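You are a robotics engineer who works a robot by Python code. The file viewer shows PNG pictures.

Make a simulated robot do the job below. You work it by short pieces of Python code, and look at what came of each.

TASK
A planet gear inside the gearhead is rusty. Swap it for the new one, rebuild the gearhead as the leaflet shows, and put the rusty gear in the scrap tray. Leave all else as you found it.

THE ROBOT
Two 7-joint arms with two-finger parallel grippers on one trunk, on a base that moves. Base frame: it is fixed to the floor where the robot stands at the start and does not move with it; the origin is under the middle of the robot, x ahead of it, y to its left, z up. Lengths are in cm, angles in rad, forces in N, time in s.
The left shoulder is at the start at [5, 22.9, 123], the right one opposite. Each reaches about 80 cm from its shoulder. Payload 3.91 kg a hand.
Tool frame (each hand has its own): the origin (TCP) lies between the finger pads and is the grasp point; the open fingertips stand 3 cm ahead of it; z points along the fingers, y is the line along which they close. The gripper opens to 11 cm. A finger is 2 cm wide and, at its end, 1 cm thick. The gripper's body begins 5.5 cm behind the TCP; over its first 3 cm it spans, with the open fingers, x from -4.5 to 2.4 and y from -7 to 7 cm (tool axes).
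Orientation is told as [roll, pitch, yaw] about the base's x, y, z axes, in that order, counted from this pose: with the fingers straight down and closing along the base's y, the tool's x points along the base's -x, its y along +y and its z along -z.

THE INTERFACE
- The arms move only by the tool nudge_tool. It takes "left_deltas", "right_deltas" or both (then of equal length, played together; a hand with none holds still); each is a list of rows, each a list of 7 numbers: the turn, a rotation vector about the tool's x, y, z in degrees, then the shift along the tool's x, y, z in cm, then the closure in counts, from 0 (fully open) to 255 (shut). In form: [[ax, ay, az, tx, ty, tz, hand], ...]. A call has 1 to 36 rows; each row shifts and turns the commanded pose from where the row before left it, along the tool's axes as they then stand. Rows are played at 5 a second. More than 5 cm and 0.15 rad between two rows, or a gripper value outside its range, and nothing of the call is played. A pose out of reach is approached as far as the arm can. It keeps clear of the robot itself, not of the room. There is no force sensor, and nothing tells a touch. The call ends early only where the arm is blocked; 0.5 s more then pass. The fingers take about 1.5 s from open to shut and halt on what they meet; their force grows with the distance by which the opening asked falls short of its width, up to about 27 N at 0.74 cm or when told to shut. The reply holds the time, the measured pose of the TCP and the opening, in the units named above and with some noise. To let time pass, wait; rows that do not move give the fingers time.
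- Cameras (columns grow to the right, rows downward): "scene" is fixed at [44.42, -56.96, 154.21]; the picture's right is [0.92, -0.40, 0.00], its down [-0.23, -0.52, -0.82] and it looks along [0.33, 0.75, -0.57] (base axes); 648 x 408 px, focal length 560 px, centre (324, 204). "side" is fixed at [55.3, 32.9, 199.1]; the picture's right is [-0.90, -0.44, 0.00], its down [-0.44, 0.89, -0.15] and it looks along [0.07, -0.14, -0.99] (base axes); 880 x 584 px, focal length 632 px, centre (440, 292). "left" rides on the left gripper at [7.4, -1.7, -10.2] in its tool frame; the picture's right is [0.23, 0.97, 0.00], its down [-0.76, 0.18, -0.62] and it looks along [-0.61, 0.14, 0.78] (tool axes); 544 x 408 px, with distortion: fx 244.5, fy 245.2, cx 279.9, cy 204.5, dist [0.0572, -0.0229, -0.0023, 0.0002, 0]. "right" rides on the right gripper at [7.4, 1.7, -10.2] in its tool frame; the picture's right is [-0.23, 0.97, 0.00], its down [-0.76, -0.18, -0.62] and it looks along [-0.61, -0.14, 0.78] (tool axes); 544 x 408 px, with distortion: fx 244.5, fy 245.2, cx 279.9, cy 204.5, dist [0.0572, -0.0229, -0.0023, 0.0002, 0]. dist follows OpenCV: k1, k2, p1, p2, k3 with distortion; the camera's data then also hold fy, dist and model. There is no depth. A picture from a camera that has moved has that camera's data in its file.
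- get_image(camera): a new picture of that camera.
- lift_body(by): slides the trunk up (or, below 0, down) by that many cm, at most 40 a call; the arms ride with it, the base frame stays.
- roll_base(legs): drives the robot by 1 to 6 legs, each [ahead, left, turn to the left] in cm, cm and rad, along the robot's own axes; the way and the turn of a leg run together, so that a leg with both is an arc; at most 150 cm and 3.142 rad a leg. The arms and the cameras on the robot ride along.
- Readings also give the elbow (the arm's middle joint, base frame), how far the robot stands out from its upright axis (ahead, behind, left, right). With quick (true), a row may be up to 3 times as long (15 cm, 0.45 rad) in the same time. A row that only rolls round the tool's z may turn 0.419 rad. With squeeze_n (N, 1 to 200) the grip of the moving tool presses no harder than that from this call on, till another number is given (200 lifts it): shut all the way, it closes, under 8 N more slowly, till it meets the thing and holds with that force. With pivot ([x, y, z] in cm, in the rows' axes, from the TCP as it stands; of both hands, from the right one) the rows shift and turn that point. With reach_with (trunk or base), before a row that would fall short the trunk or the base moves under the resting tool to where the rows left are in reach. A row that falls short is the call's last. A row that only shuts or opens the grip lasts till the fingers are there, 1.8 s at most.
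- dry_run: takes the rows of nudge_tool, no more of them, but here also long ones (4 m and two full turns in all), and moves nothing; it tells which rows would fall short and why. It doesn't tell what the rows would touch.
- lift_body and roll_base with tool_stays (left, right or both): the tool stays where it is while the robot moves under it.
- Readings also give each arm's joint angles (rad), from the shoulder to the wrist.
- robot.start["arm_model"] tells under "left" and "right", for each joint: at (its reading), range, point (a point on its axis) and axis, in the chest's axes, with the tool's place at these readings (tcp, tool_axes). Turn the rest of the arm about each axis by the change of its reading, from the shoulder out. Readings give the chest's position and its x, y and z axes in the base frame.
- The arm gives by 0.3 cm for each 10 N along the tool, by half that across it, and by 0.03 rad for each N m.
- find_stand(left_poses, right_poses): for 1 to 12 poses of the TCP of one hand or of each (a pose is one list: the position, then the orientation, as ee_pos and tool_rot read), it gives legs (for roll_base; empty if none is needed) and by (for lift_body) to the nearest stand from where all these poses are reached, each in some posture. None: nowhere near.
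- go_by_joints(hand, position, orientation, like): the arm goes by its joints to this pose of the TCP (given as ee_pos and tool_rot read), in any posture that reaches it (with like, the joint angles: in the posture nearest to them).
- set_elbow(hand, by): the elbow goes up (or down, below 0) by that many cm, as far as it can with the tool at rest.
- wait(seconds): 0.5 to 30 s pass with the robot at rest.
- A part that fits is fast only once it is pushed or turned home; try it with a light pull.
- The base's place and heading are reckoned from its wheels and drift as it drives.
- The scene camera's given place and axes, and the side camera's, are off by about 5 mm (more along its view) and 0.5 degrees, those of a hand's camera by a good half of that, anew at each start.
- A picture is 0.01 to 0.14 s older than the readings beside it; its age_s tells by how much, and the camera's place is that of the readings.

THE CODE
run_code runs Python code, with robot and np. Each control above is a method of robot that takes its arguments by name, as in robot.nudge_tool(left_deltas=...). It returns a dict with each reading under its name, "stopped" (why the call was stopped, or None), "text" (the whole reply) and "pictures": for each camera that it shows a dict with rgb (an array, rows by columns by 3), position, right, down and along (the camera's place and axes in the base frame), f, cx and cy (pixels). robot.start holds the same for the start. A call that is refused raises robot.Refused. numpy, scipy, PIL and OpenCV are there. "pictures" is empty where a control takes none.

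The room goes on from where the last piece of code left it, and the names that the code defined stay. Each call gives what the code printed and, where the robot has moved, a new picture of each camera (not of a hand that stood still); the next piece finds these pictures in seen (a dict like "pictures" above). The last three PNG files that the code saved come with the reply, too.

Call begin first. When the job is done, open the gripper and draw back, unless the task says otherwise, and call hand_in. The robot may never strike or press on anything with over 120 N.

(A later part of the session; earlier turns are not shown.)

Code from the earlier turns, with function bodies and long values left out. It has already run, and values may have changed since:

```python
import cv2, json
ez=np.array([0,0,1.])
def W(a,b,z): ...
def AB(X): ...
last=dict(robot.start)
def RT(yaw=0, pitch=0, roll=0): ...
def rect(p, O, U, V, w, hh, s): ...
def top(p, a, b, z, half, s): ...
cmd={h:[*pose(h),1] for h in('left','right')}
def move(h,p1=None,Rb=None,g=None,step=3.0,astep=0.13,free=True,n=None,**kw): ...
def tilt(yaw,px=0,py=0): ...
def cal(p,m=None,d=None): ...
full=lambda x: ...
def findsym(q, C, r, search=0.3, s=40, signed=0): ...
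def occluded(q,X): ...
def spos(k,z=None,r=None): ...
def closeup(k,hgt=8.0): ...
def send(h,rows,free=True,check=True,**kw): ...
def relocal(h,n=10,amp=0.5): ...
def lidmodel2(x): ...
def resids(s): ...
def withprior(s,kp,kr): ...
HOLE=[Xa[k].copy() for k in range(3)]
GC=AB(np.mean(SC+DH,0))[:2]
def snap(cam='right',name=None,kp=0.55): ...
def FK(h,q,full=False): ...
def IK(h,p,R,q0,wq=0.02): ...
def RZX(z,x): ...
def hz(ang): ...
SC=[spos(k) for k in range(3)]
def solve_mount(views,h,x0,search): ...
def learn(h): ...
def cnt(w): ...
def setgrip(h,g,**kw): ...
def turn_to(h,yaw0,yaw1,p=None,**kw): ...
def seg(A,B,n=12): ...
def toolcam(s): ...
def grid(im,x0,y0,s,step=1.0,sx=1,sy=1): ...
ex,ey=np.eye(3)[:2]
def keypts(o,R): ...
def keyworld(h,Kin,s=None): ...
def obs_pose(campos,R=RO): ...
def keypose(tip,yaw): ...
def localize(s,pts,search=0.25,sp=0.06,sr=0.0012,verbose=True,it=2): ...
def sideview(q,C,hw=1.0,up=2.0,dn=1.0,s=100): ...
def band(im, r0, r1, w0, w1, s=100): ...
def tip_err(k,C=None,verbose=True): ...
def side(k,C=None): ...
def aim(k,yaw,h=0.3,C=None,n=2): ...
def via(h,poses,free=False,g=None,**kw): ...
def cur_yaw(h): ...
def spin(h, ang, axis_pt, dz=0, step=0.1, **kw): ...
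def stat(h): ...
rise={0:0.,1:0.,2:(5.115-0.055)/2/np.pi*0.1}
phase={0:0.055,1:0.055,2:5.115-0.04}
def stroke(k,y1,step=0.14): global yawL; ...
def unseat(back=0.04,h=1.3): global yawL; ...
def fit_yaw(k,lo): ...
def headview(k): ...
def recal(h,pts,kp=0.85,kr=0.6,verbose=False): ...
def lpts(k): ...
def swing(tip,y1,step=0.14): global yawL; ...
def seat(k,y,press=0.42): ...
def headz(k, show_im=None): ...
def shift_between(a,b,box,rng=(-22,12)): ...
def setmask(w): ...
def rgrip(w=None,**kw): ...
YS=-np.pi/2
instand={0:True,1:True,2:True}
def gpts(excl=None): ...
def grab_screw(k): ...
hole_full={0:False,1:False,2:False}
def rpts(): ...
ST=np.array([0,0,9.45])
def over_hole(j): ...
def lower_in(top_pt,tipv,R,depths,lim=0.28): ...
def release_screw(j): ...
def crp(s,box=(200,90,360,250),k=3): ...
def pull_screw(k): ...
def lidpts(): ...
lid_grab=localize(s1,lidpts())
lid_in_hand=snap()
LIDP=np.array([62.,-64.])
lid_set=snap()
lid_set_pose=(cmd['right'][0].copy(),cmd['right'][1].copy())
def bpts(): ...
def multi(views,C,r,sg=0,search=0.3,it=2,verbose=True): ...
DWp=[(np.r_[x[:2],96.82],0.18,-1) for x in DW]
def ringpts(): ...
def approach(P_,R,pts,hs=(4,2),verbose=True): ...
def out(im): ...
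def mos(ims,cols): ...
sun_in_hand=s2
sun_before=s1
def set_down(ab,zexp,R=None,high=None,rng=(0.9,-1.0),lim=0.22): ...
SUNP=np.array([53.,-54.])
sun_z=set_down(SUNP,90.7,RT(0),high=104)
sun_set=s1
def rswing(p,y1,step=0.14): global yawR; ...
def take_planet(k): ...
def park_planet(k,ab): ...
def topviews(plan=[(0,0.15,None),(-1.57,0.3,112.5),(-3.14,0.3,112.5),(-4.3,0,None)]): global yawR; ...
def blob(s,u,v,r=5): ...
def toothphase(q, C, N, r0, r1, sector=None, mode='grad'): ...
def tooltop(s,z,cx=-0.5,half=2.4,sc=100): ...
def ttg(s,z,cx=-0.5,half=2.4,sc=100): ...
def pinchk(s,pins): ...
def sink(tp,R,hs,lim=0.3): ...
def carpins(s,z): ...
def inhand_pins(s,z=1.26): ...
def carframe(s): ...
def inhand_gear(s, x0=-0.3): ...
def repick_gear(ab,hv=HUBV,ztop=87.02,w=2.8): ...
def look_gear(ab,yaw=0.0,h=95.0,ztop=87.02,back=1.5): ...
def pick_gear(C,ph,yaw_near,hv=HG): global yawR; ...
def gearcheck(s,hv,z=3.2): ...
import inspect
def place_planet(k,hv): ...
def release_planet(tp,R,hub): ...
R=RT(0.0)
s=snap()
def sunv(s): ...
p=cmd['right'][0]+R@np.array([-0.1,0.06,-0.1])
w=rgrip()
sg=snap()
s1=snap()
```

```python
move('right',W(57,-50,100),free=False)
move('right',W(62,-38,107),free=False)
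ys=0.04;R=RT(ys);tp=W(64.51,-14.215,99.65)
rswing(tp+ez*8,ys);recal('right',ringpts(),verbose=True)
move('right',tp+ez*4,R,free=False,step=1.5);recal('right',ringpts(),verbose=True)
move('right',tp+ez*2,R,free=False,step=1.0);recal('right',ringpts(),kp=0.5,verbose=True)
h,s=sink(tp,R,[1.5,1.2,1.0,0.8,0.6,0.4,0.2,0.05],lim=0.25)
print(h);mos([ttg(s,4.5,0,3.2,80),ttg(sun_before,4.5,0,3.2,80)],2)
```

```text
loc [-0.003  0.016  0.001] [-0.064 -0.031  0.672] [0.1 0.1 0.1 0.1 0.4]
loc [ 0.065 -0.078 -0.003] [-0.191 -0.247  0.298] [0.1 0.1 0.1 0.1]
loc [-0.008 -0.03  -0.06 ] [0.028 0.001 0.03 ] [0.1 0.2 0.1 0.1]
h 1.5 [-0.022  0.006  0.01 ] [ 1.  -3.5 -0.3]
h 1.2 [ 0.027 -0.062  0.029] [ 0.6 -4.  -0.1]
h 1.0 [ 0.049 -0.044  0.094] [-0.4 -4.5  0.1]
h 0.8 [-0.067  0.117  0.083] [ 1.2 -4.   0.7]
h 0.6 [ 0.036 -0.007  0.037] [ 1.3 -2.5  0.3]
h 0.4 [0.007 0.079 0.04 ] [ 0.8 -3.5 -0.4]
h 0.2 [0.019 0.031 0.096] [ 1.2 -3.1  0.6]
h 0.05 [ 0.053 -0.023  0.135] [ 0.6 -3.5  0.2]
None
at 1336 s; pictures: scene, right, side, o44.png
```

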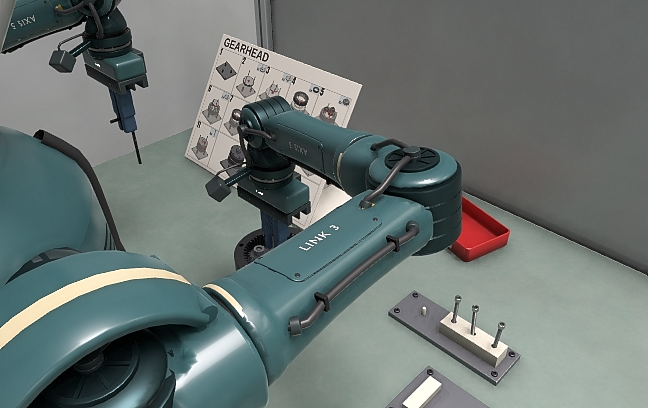

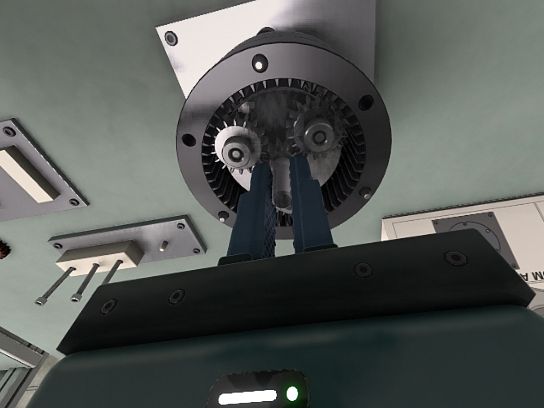

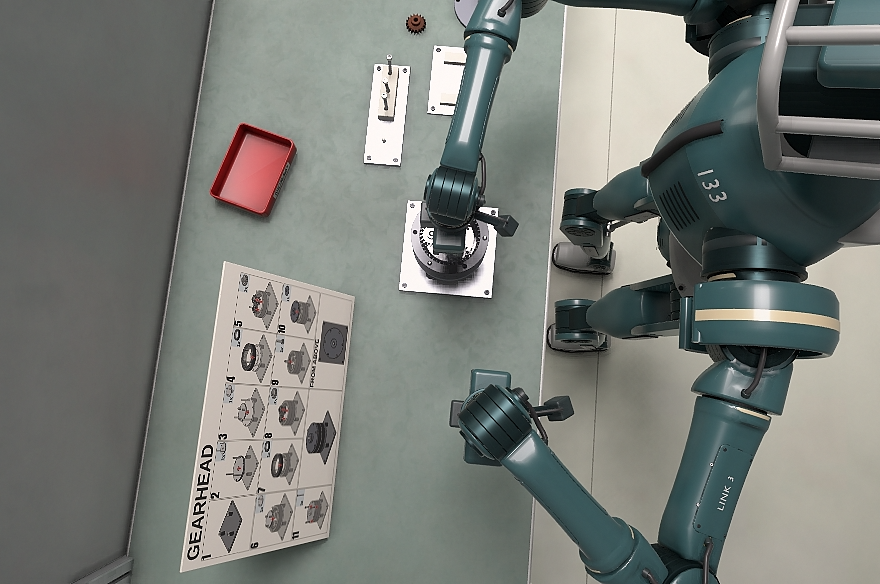

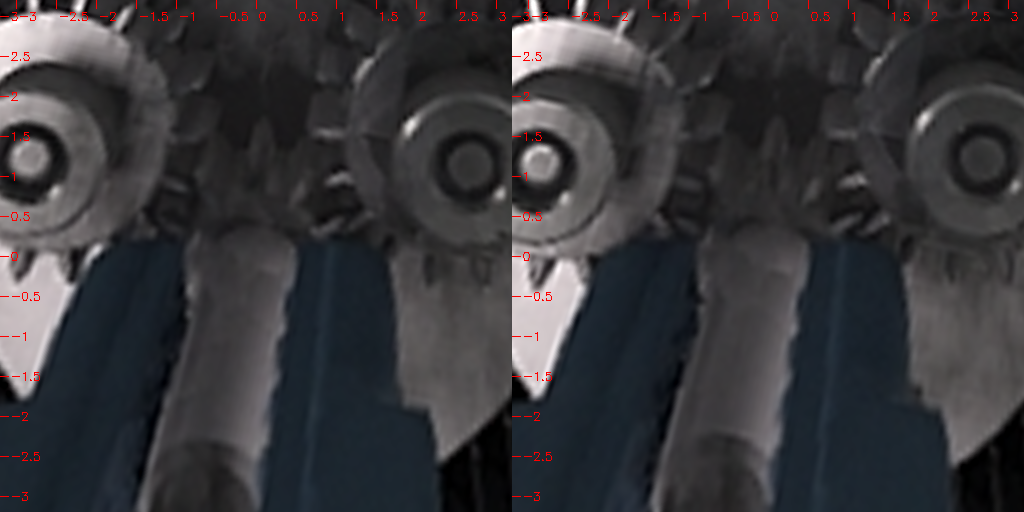

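```python
h,s=sink(tp,R,[-0.1,-0.25],lim=0.22)
move('right',tp,R,free=False,step=0.4)
rgrip(2.6);move('right',tp+ez*2,R,free=False,step=0.6);rgrip(7);move('right',tp+ez*5.5,R,free=False,step=1.5)
U=[]
for yaw,py in[(0,0.15),(-1.57,0.3),(-3.14,0.1)]:
    R_=tilt(yaw,0,py);move('right',W(*GC,105)+R_[:,0]*(-1.5 if py>0.2 else 0),R_,astep=0.14,free=False);s=snap(kp=0.8);localize(s,ringpts(),verbose=True);U.append(s);yawR=yaw
move('right',W(*GC,106),RT(yawR),free=False)
SHT=multi(U,W(64.52,-14.2,99.4),0.5,sg=0,search=0.4)
mos([top(cal(u),*GC,95.18,5.5,42) for u in U]+[top(cal(u),*GC,99.4,2,115) for u in U],3)
```

```text
h -0.1 [0.011 0.023 0.147] [-2.8  0.1  0.3]
h -0.25 [0.006 0.016 0.295] [-1.6 -0.2  0.3]
loc [-0.059 -0.06  -0.005] [-0.274  0.168  0.183] [0.2 0.2 0.  0.2]
loc [-0.035 -0.059 -0.076] [-0.161 -0.03   0.419] [0.1 0.4 0.3 0. ]
loc [ 0.016  0.014 -0.034] [ 0.114 -0.177 -0.084] [0.1 0.2 0.4 0.3]
[ 64.48  -14.227  99.594] [0.04 0.08 0.11]
at 1348 s; pictures: scene, right, side, o45.png
```

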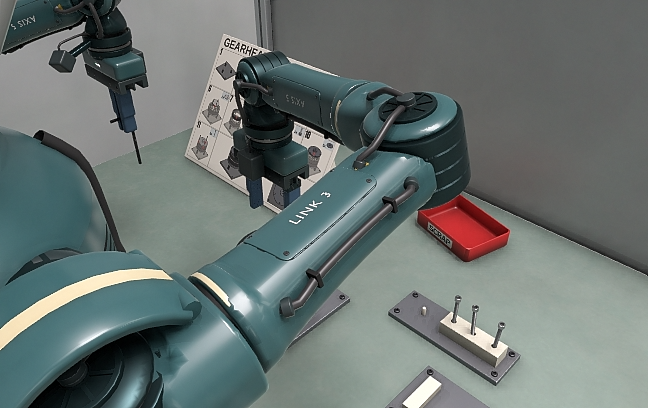

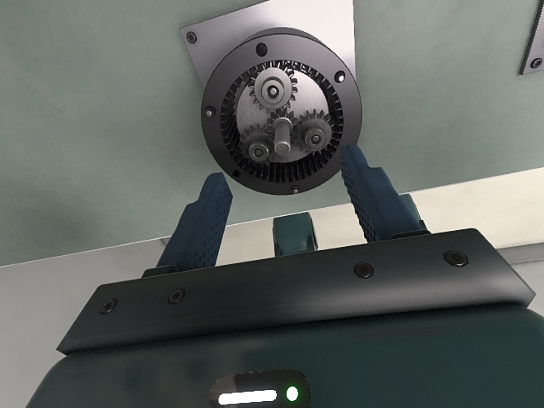

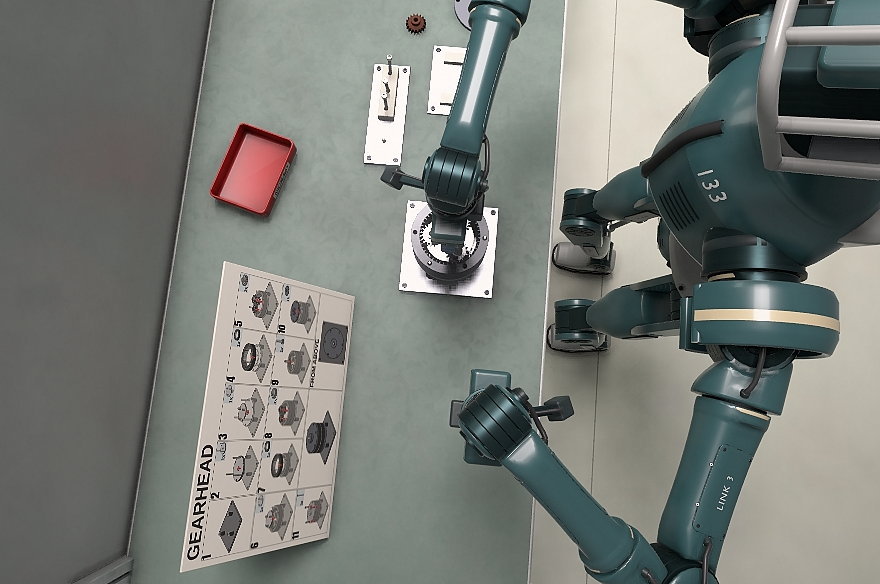

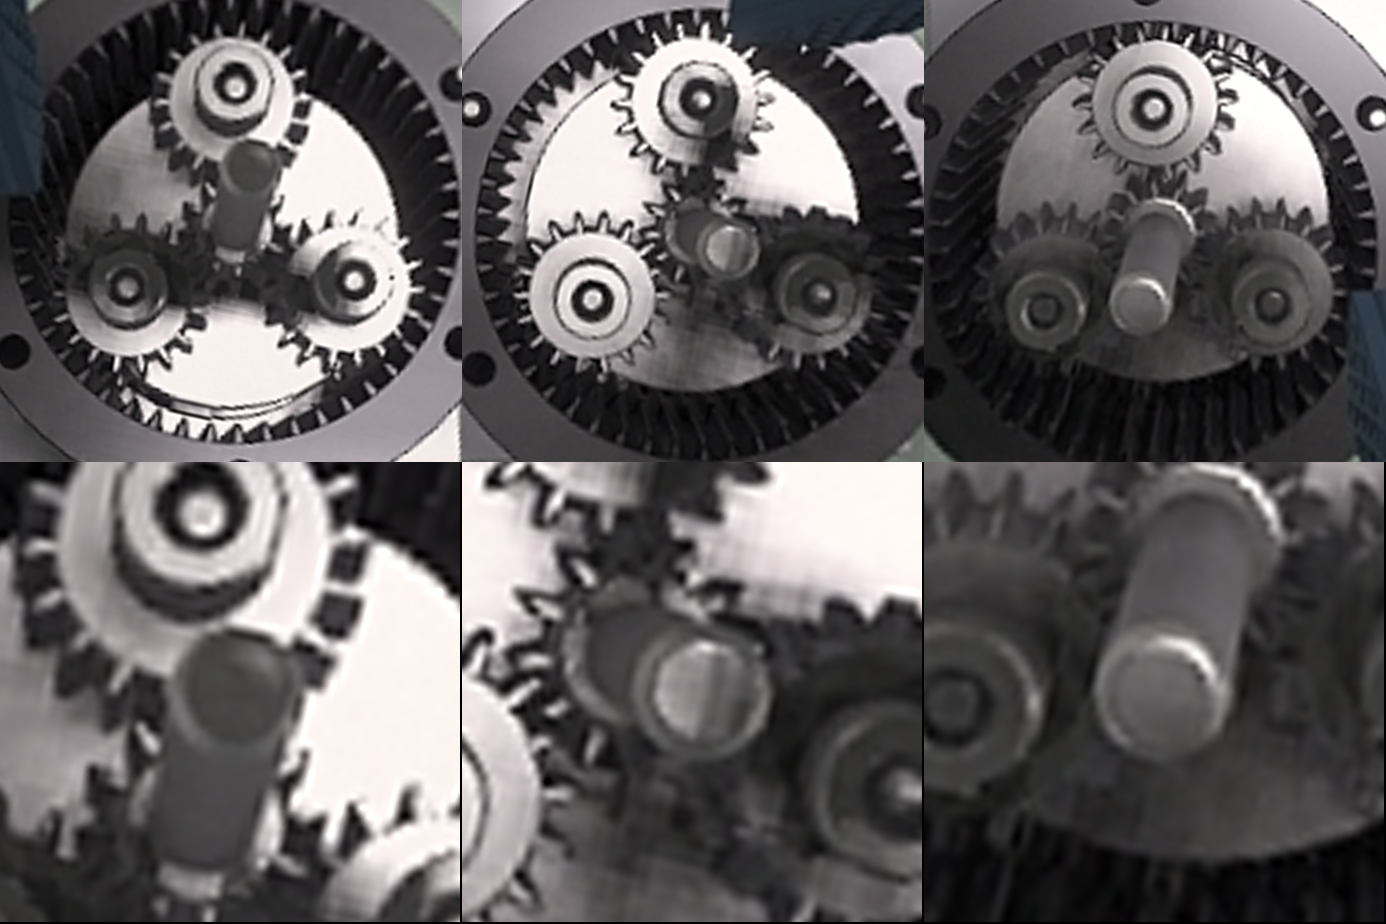

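```python
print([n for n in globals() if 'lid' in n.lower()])
print(AB(lid_set_pose[0]),AB(lid_grab[0]),AB(lid_set['cp']),[AB(x[0]) if isinstance(x,(tuple,list)) else AB(x) for x in DWp])
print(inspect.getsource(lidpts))
YL=-np.pi/2
rswing(W(64,-40,104),YL);rswing(W(*LIDP,97),YL);R=RT(YL);rgrip(5.6)
move('right',W(*LIDP,93),R,free=False,step=1.5);sA=snap(kp=0.8);stat('right')
out(top(cal(sA),*LIDP,85.75,7.5,60))
```

```text
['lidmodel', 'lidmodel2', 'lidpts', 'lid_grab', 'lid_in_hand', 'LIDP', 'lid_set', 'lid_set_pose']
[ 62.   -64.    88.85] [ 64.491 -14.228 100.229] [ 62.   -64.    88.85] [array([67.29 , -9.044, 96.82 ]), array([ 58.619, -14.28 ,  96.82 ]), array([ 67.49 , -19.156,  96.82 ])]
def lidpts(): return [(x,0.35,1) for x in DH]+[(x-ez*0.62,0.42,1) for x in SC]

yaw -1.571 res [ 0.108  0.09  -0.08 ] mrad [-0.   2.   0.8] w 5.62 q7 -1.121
at 1355 s; pictures: scene, right, side, o46.png
```

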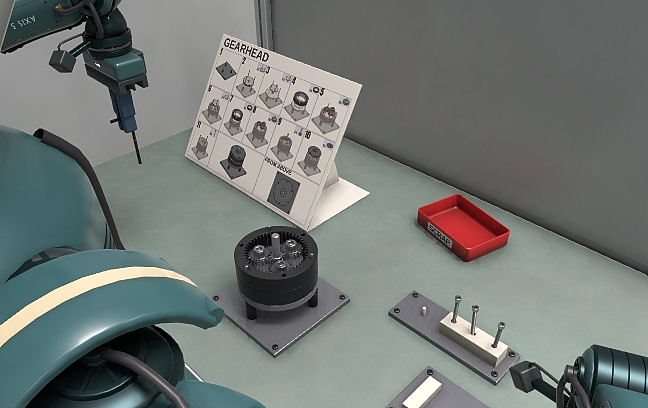

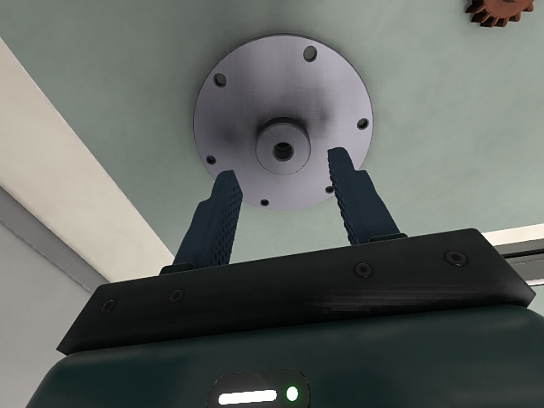

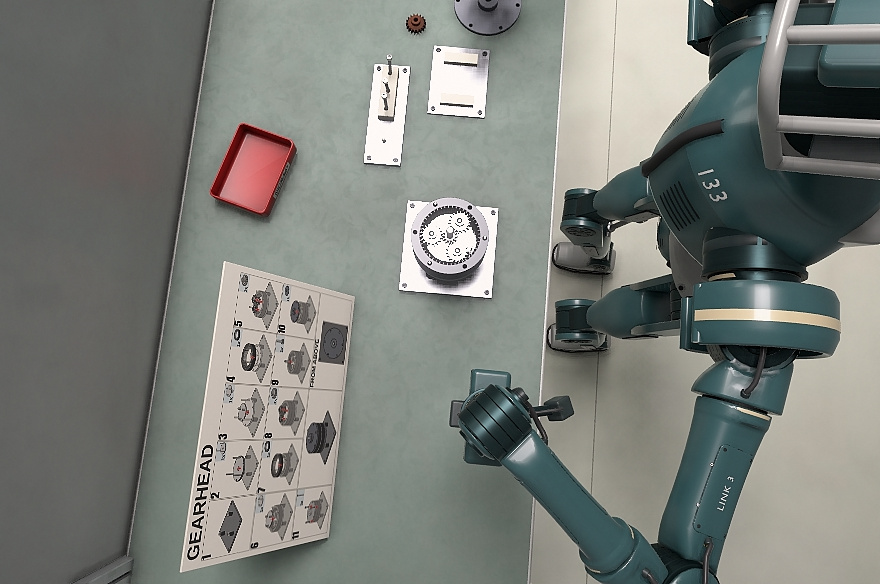

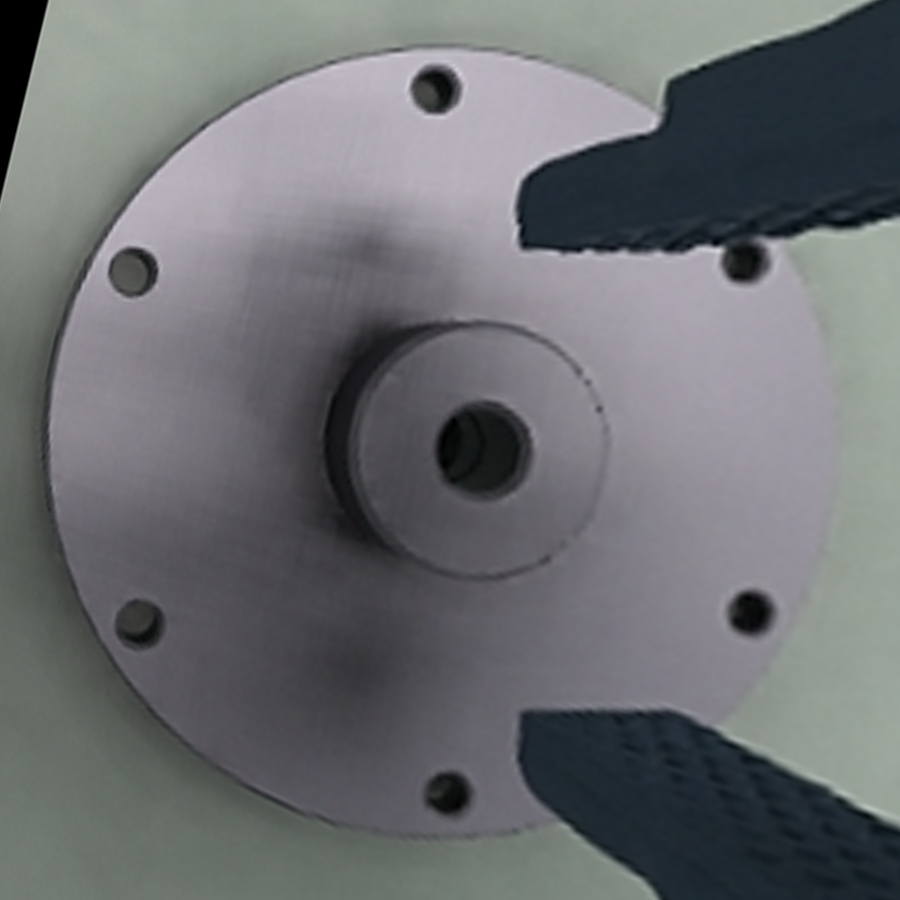

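```python
def lid_tool(s,z=3.23,verbose=True):
    q=toolcam(s);pts=[];ref=[]
    for k in range(6):
        a=np.radians(30+60*k);c0=np.array([5.85*np.cos(a+np.pi/6*0),5.85*np.sin(a),z])
        f=findsym(q,c0,0.38,0.45,signed=1)
        if f is not None: pts.append(f[0]);ref.append(c0)
    return np.array(pts),np.array(ref)
move('right',W(62.08,-63.9,90.2),R,free=False,step=0.6);stat('right')
move('right',W(62.08,-63.9,88.92),R,free=False,step=0.35);s=snap();stat('right')
mos([ttg(s,3.23,0,7,45),ttg(lid_in_hand,3.23,0,7,45)],2)
```

```text
yaw -1.571 res [-0.054  0.001  0.07 ] mrad [-0.   2.   0.8] w 5.62 q7 -1.11
yaw -1.571 res [-0.08 -0.01 -0.11] mrad [ 0.   2.  -1.2] w 5.62 q7 -1.11
at 1357 s; pictures: scene, right, side, o47.png
```

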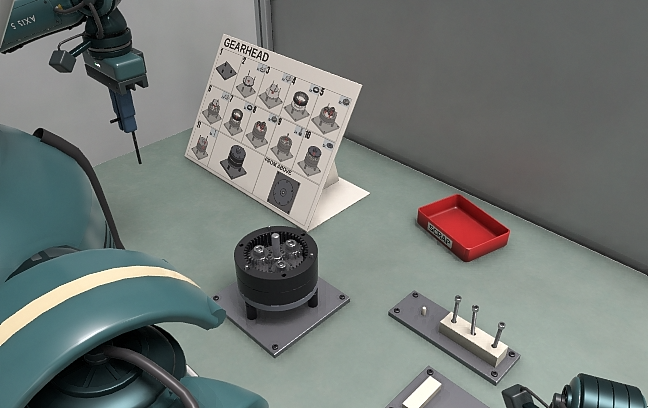

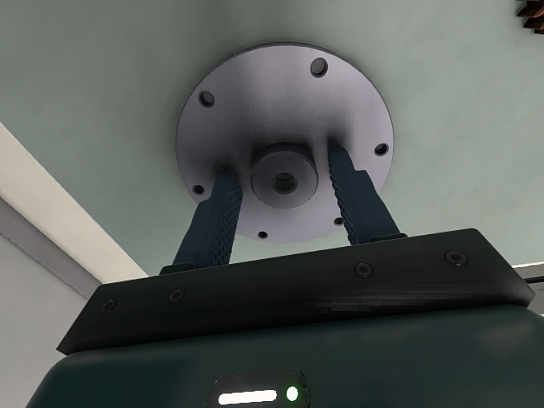

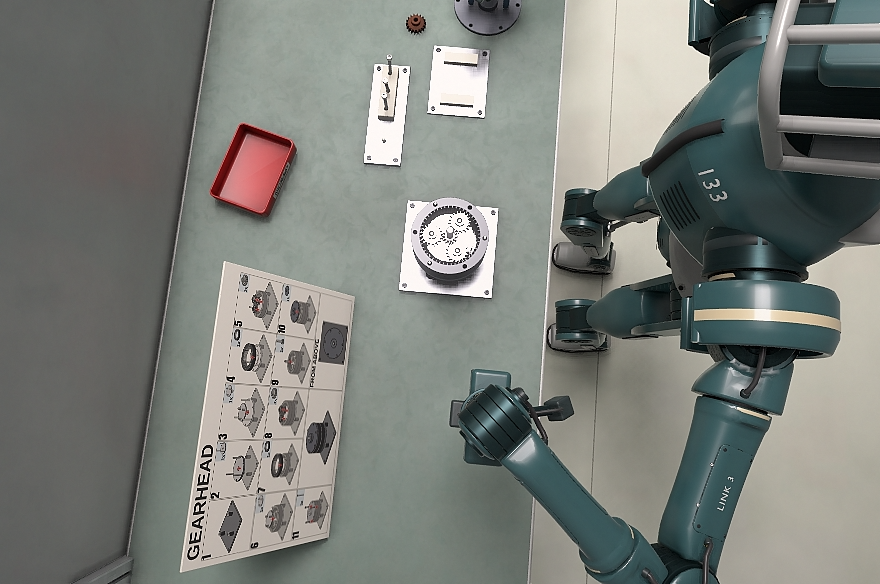

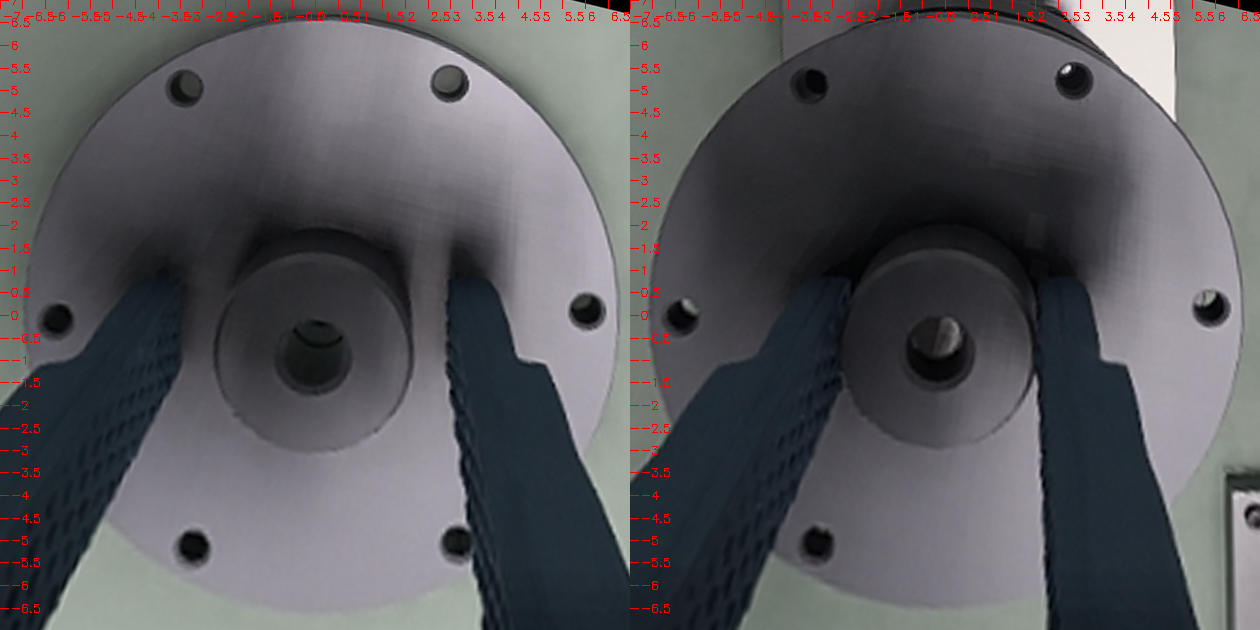

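```python
from scipy.optimize import least_squares
def hole_px(s,z=3.23,c=(0,0),ph=0):
    q=toolcam(s);o=[]
    for k in range(6):
        a=np.radians(30+60*k)+ph;c0=np.array([c[0]+5.87*np.cos(a),c[1]+5.87*np.sin(a),z])
        sc=50;half=0.9;I=rect(q,c0+np.array([half,-half,0]),ey,-ex,2*half,2*half,sc).astype(np.float32).mean(2);I=cv2.GaussianBlur(np.log(I+15),(0,0),1.2)
        gx=cv2.Sobel(I,cv2.CV_32F,1,0);gy=cv2.Sobel(I,cv2.CV_32F,0,1);oo=np.arange(-18,18.1,0.5);OX,OY=np.meshgrid(oo,oo);S_=0
        for t in np.linspace(0,6.283,48,endpoint=False):
            mx=(half*sc+OX+0.41*sc*np.cos(t)).astype(np.float32);my=(half*sc+OY+0.41*sc*np.sin(t)).astype(np.float32)
            S_=S_+np.sqrt(np.clip(cv2.remap(gx,mx,my,1)*np.cos(t)+cv2.remap(gy,mx,my,1)*np.sin(t),0,None)+0.01)
        iy,ix=np.unravel_index(cv2.GaussianBlur(S_,(0,0),1.5).argmax(),S_.shape);o.append(np.r_[c0[0]-oo[iy]/sc,c0[1]+oo[ix]/sc,S_.max()/48])
    return np.array(o)
p=cmd['right'][0]+R@np.array([-0.05,0.13,-0.03]);move('right',p,R,free=False)
rgrip(4.6);w=rgrip();print(w);stat('right');assert 3.7<w<4.1
move('right',p+ez*1,free=False,step=0.4);move('right',p+ez*6,free=False,step=1.2);s1=snap();lid_in2=s1
print(np.round(hole_px(s1),3));print(np.round(hole_px(lid_in_hand),3))
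mos([ttg(s1,3.23,0,7,45),ttg(lid_in_hand,3.23,0,7,45)],2)
```

```text
3.94
yaw -1.571 res [-0.066 -0.113  0.02 ] mrad [2.  2.  0.8] w 3.94 q7 -1.114
[[ 5.214  2.865  1.355]
 [ 0.15   5.91   0.941]
 [-5.444  2.575  0.412]
 [-5.194 -2.885  1.026]
 [-0.13  -5.96   0.725]
 [ 5.104 -3.045  0.979]]
[[ 5.224  2.855  1.149]
 [ 0.16   5.9    1.024]
 [-5.304  2.575  0.425]
 [-5.154 -2.875  0.939]
 [-0.11  -5.94   0.712]
 [ 5.084 -3.035  0.965]]
at 1362 s; pictures: scene, right, side, o48.png
```

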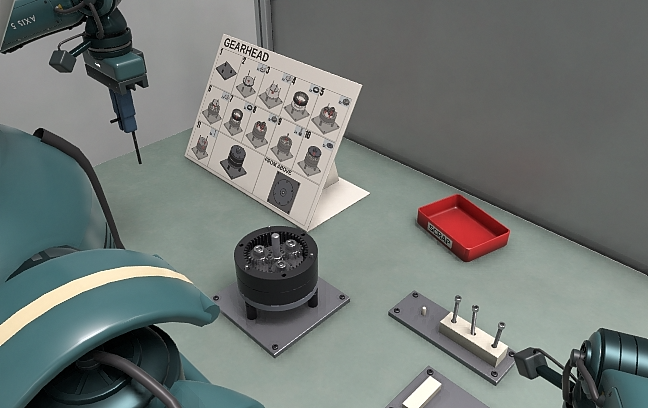

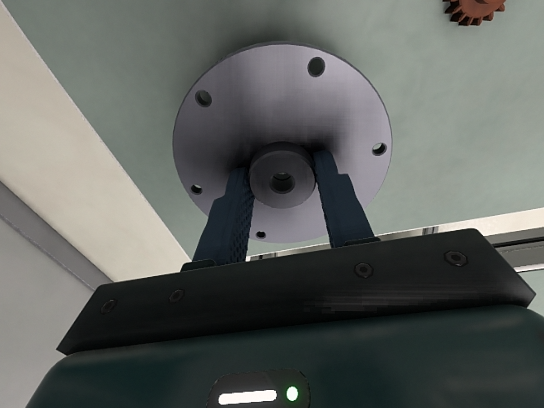

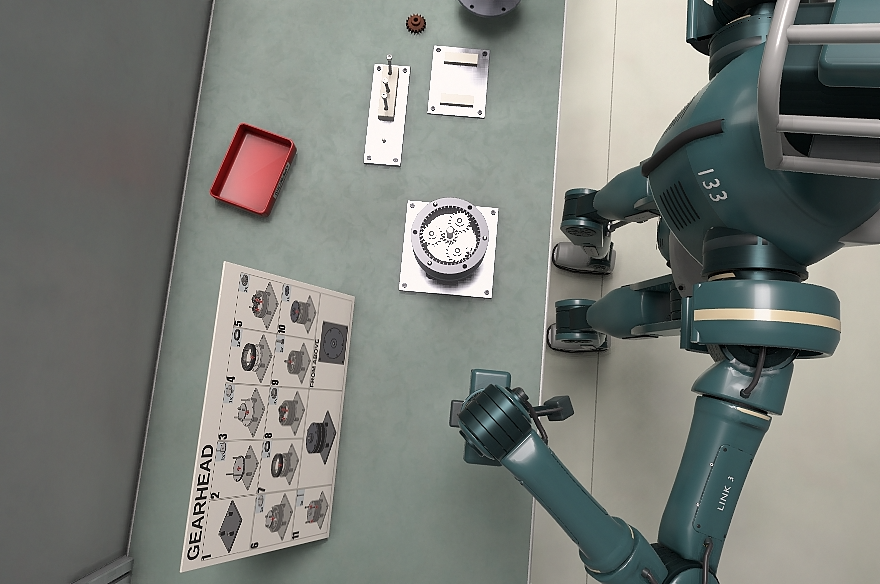

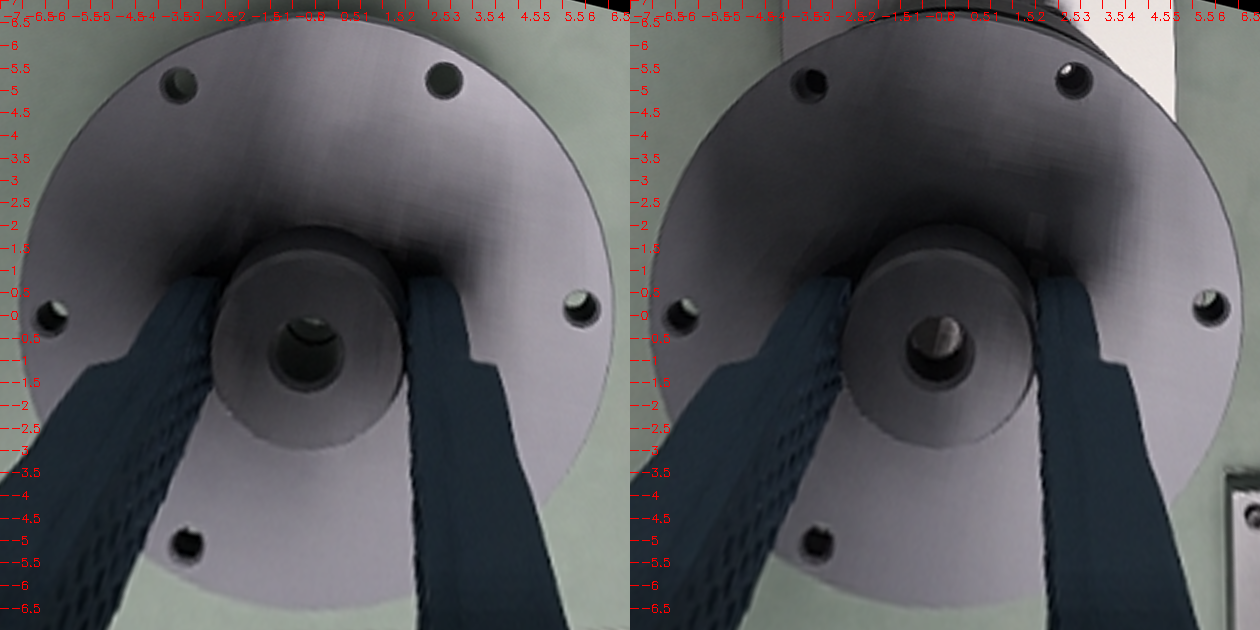

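```python
tp=lid_grab[0].copy();R=lid_grab[1].copy()
move('right',W(64,-50,104),free=False);move('right',W(76,-18,107),R,free=False)
s=snap(kp=0.8)
try: p_,R_,s=recal('right',ringpts(),verbose=True)
except Exception as e: print(e)
stat('right')
```

```text
loc [ 0.008  0.025 -0.003] [ 0.38  -0.239 -0.266] [1.7 0.2 0.6 0.1 0.1 0.5]
yaw -1.571 res [ 0.004 -0.076  0.018] mrad [-0.6  1.7  0.6] w 3.94 q7 -0.574
at 1367 s; pictures: scene, right, side
```

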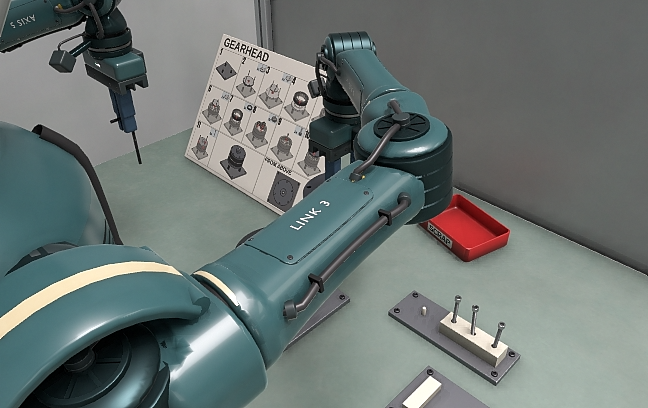

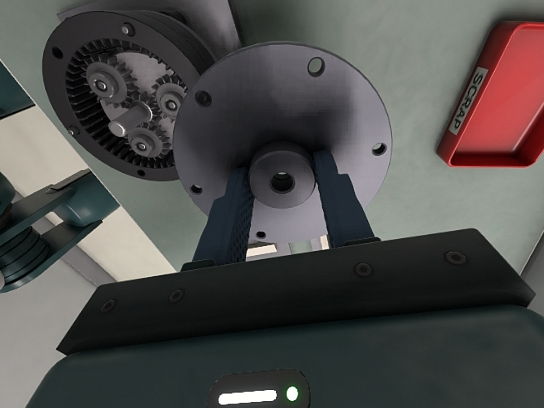

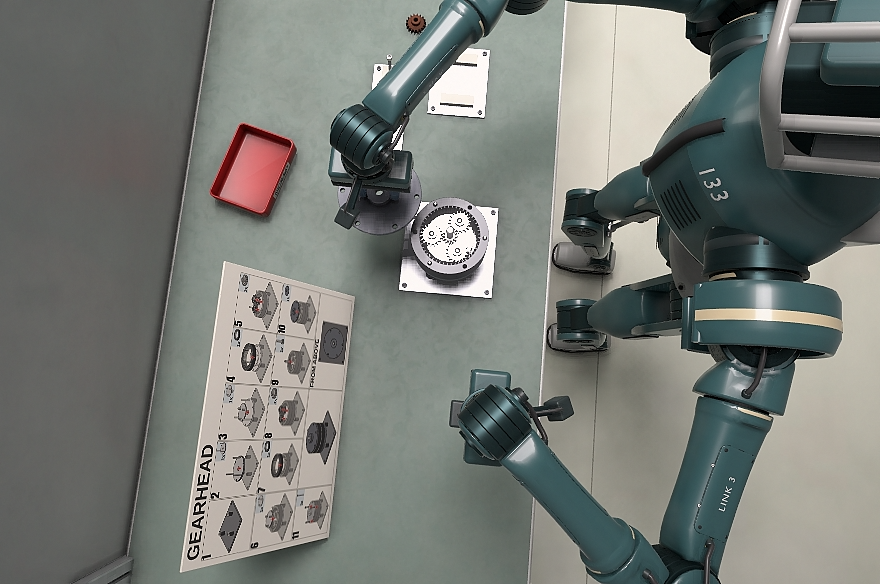

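```python
tp=W(64.495,-14.195,100.23);R=RT(-np.pi/2)
move('right',tp+ez*6,R,free=False,step=2);move('right',tp+ez*4,R,free=False,step=1);stat('right')
h,s=sink(tp,R,[3.5,3.2,2.95,2.7,2.3,1.8,1.3,0.9],lim=0.25)
print(h,np.round(hole_px(s),3));mos([ttg(s,3.23,0,7,60)],1)
```

```text
yaw -1.571 res [ 0.071 -0.032 -0.06 ] mrad [2.  4.  0.8] w 3.96 q7 -0.145
h 3.5 [ 0.079  0.024 -0.027] [-0.   3.1 -0.1]
h 3.2 [ 0.043 -0.049 -0.037] [ 0.1  3.4 -0.6]
h 2.95 [ 0.072 -0.048 -0.027] [-0.   2.9  0.3]
h 2.7 [ 0.01  -0.126 -0.054] [ 0.8  2.7 -1.2]
h 2.3 [ 0.047 -0.022 -0.041] [0.7 3.6 0.5]
h 1.8 [-0.047 -0.025  0.026] [ 1.2  3.9 -1.4]
h 1.3 [ 0.063 -0.026 -0.07 ] [-0.2  3.1 -0.4]
h 0.9 [ 0.07   0.054 -0.156] [-0.   3.4  0.3]
None [[ 5.224  2.845  1.138]
 [ 0.13   5.93   1.281]
 [-5.294  2.575  0.44 ]
 [-5.184 -2.875  0.986]
 [-0.1   -5.9    0.844]
 [ 5.084 -3.055  0.943]]
at 1375 s; pictures: scene, right, side, o49.png
```

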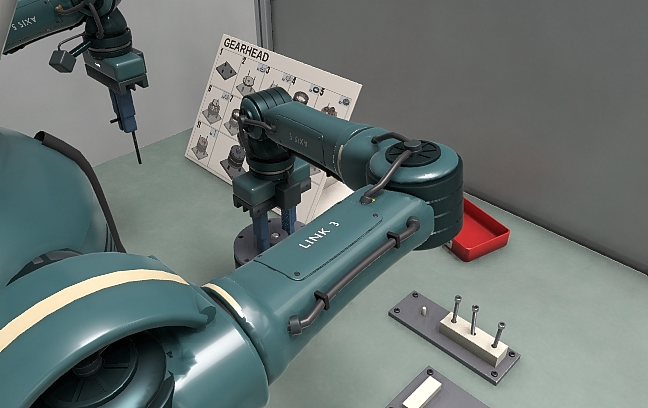

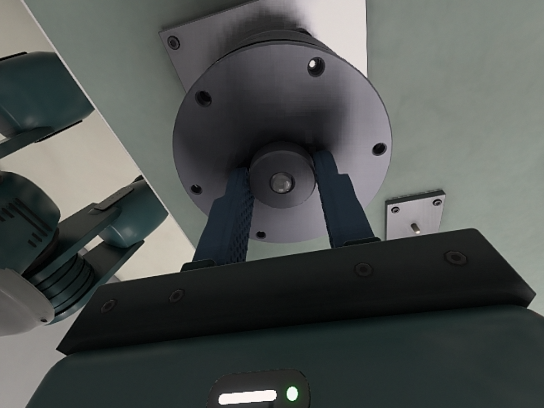

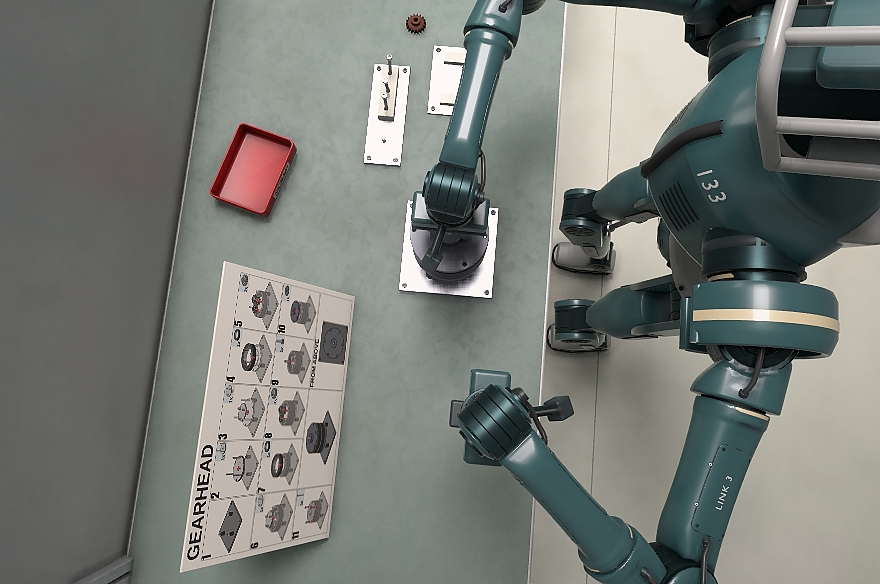

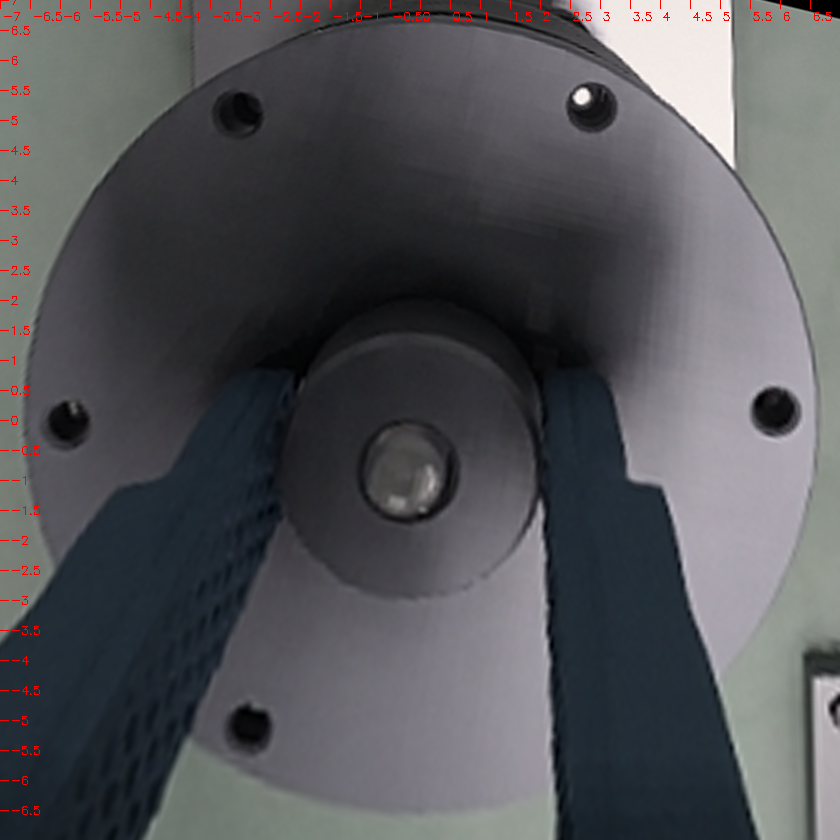

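```python
tp=W(64.45,-14.195,100.23)
h,s=sink(tp,R,[0.7,0.5,0.35,0.2,0.05,-0.1,-0.25,-0.4],lim=0.25)
print(h,np.round(hole_px(s),3));mos([ttg(s,3.23,0,7,60)],1)
```

```text
h 0.7 [ 0.058 -0.051 -0.016] [0.7 2.3 0.6]
h 0.5 [-0.046 -0.046  0.008] [-0.4  4.1 -1. ]
h 0.35 [ 0.07  -0.013 -0.086] [-0.5  4.3  0.1]
h 0.2 [ 0.045 -0.045 -0.02 ] [0.  4.2 0.8]
h 0.05 [ 0.039 -0.074 -0.082] [ 1.3  3.3 -1.3]
h -0.1 [ 0.046 -0.076  0.068] [1.3 3.2 0. ]
h -0.25 [ 0.047 -0.076  0.218] [ 1.3  3.1 -0.1]
h -0.4 [ 0.046 -0.076  0.368] [ 1.3  3.2 -0. ]
-0.4 [[ 5.214  2.855  1.172]
 [ 0.13   5.93   1.316]
 [-5.304  2.575  0.429]
 [-5.164 -2.865  0.977]
 [-0.08  -5.87   0.738]
 [ 5.084 -3.055  0.924]]
at 1378 s; pictures: scene, right, side, o50.png
```

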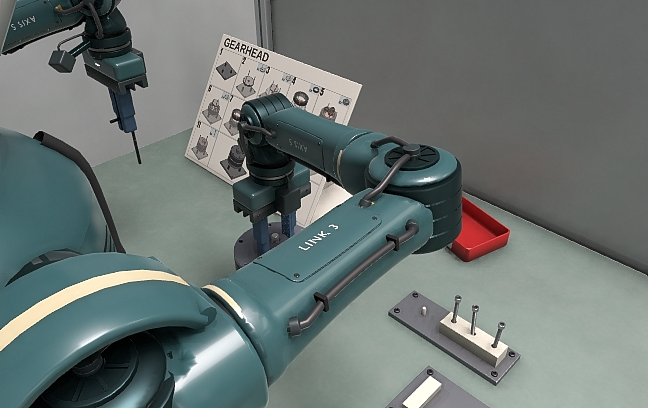

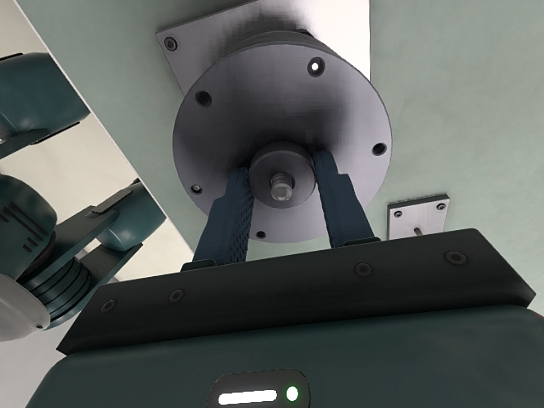

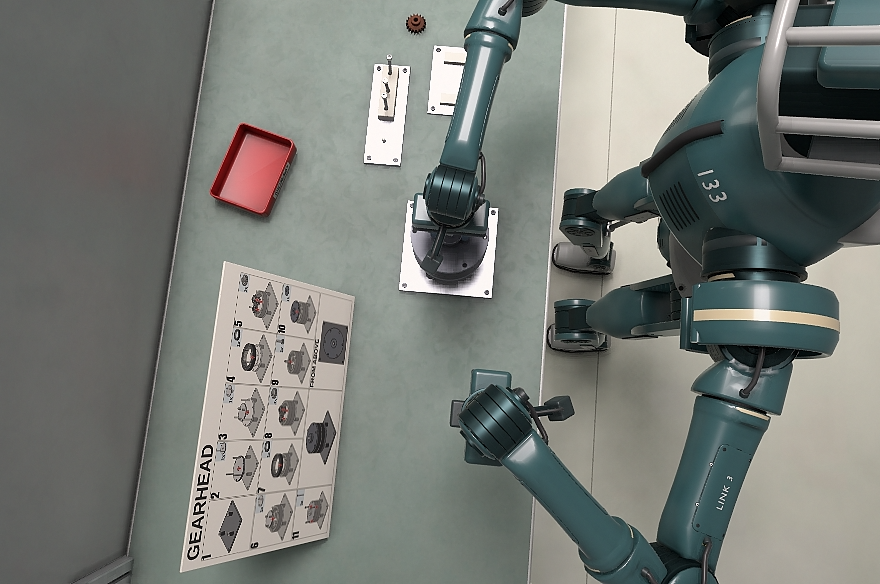

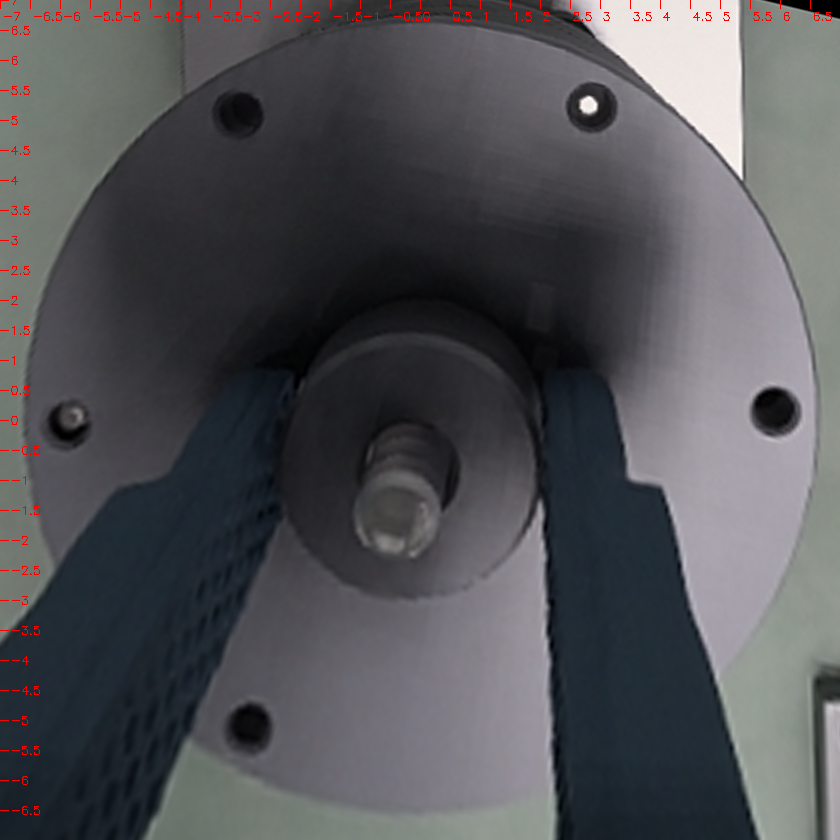

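```python
move('right',tp,R,free=False,step=0.4)
rgrip(5.6);move('right',tp+ez*2,R,free=False,step=0.6);move('right',tp+ez*4.5,R,free=False,step=1.5);rgrip(9)
U=[]
for yaw,py in[(-1.57,0.1),(-3.14,0.1),(-4.2,0.0),(0,0.1)]:
    R_=tilt(yaw,0,py)
    if yaw==0: rswing(W(*GC,105.5),0)
    move('right',W(*GC,105),R_,astep=0.14,free=False);s=snap(kp=0.8);localize(s,lidpts(),verbose=True);U.append(s);yawR=yaw
move('right',W(*GC,106),RT(yawR),free=False)
for C,r,sg in lidpts():
    print(AB(C),end=' -> ');multi(U,C,r,sg=sg)
mos([top(cal(u),*GC,97.0,7,33) for u in U],2)
print(rise,instand,hole_full,phase,[AB(x) for x in SC],[AB(x) for x in HOLE],YS,ST)
```

```text
loc [ 0.044  0.019 -0.01 ] [ 0.048 -0.171 -0.433] [0.  0.2 0.2 0.6 1. ]
loc [-0.034 -0.02   0.024] [-0.116  0.026 -0.199] [0.1 0.2 0.3 0.2 1. ]
loc [-0.004  0.041 -0.029] [ 0.131  0.056 -0.147] [0.3 0.1 0.8 0.8 0.1]
loc [-0.019  0.043 -0.059] [0.089 0.073 0.732] [1.3 0.7 1.  0.1 0.5]
[67.307 -9.026 97.   ] -> [67.307 -9.025 96.955] [0.   0.01 0.  ]
[ 58.627 -14.254  97.   ] -> [ 58.584 -14.246  96.919] [0.04 0.01 0.03]
[ 67.494 -19.157  97.   ] -> [ 67.494 -19.168  96.923] [0.03 0.01 0.02 0.03]
[ 70.325 -14.037  97.   ] -> [ 70.306 -14.048  97.165] [0.02 0.01 0.02]
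[61.458 -9.134 97.   ] -> [61.449 -9.148 97.127] [0.01 0.02 0.02 0.01]
[ 61.645 -19.265  97.   ] -> [ 61.638 -19.286  97.093] [0.03 0.03 0.02]
{0: 0.48, 1: 0.48, 2: 0.48} {0: False, 1: False, 2: False} {0: True, 1: True, 2: True} {0: np.float64(4.46), 1: np.float64(4.46), 2: np.float64(4.46)} [array([ 70.325, -14.037,  97.62 ]), array([61.458, -9.134, 97.62 ]), array([ 61.645, -19.265,  97.62 ])] [array([ 79.037, -45.892,  88.308]), array([ 78.971, -42.391,  88.303]), array([ 78.902, -38.886,  88.314])] -1.5707963267948966 [0.   0.   9.45]
at 1396 s; pictures: scene, right, side, o51.png
```

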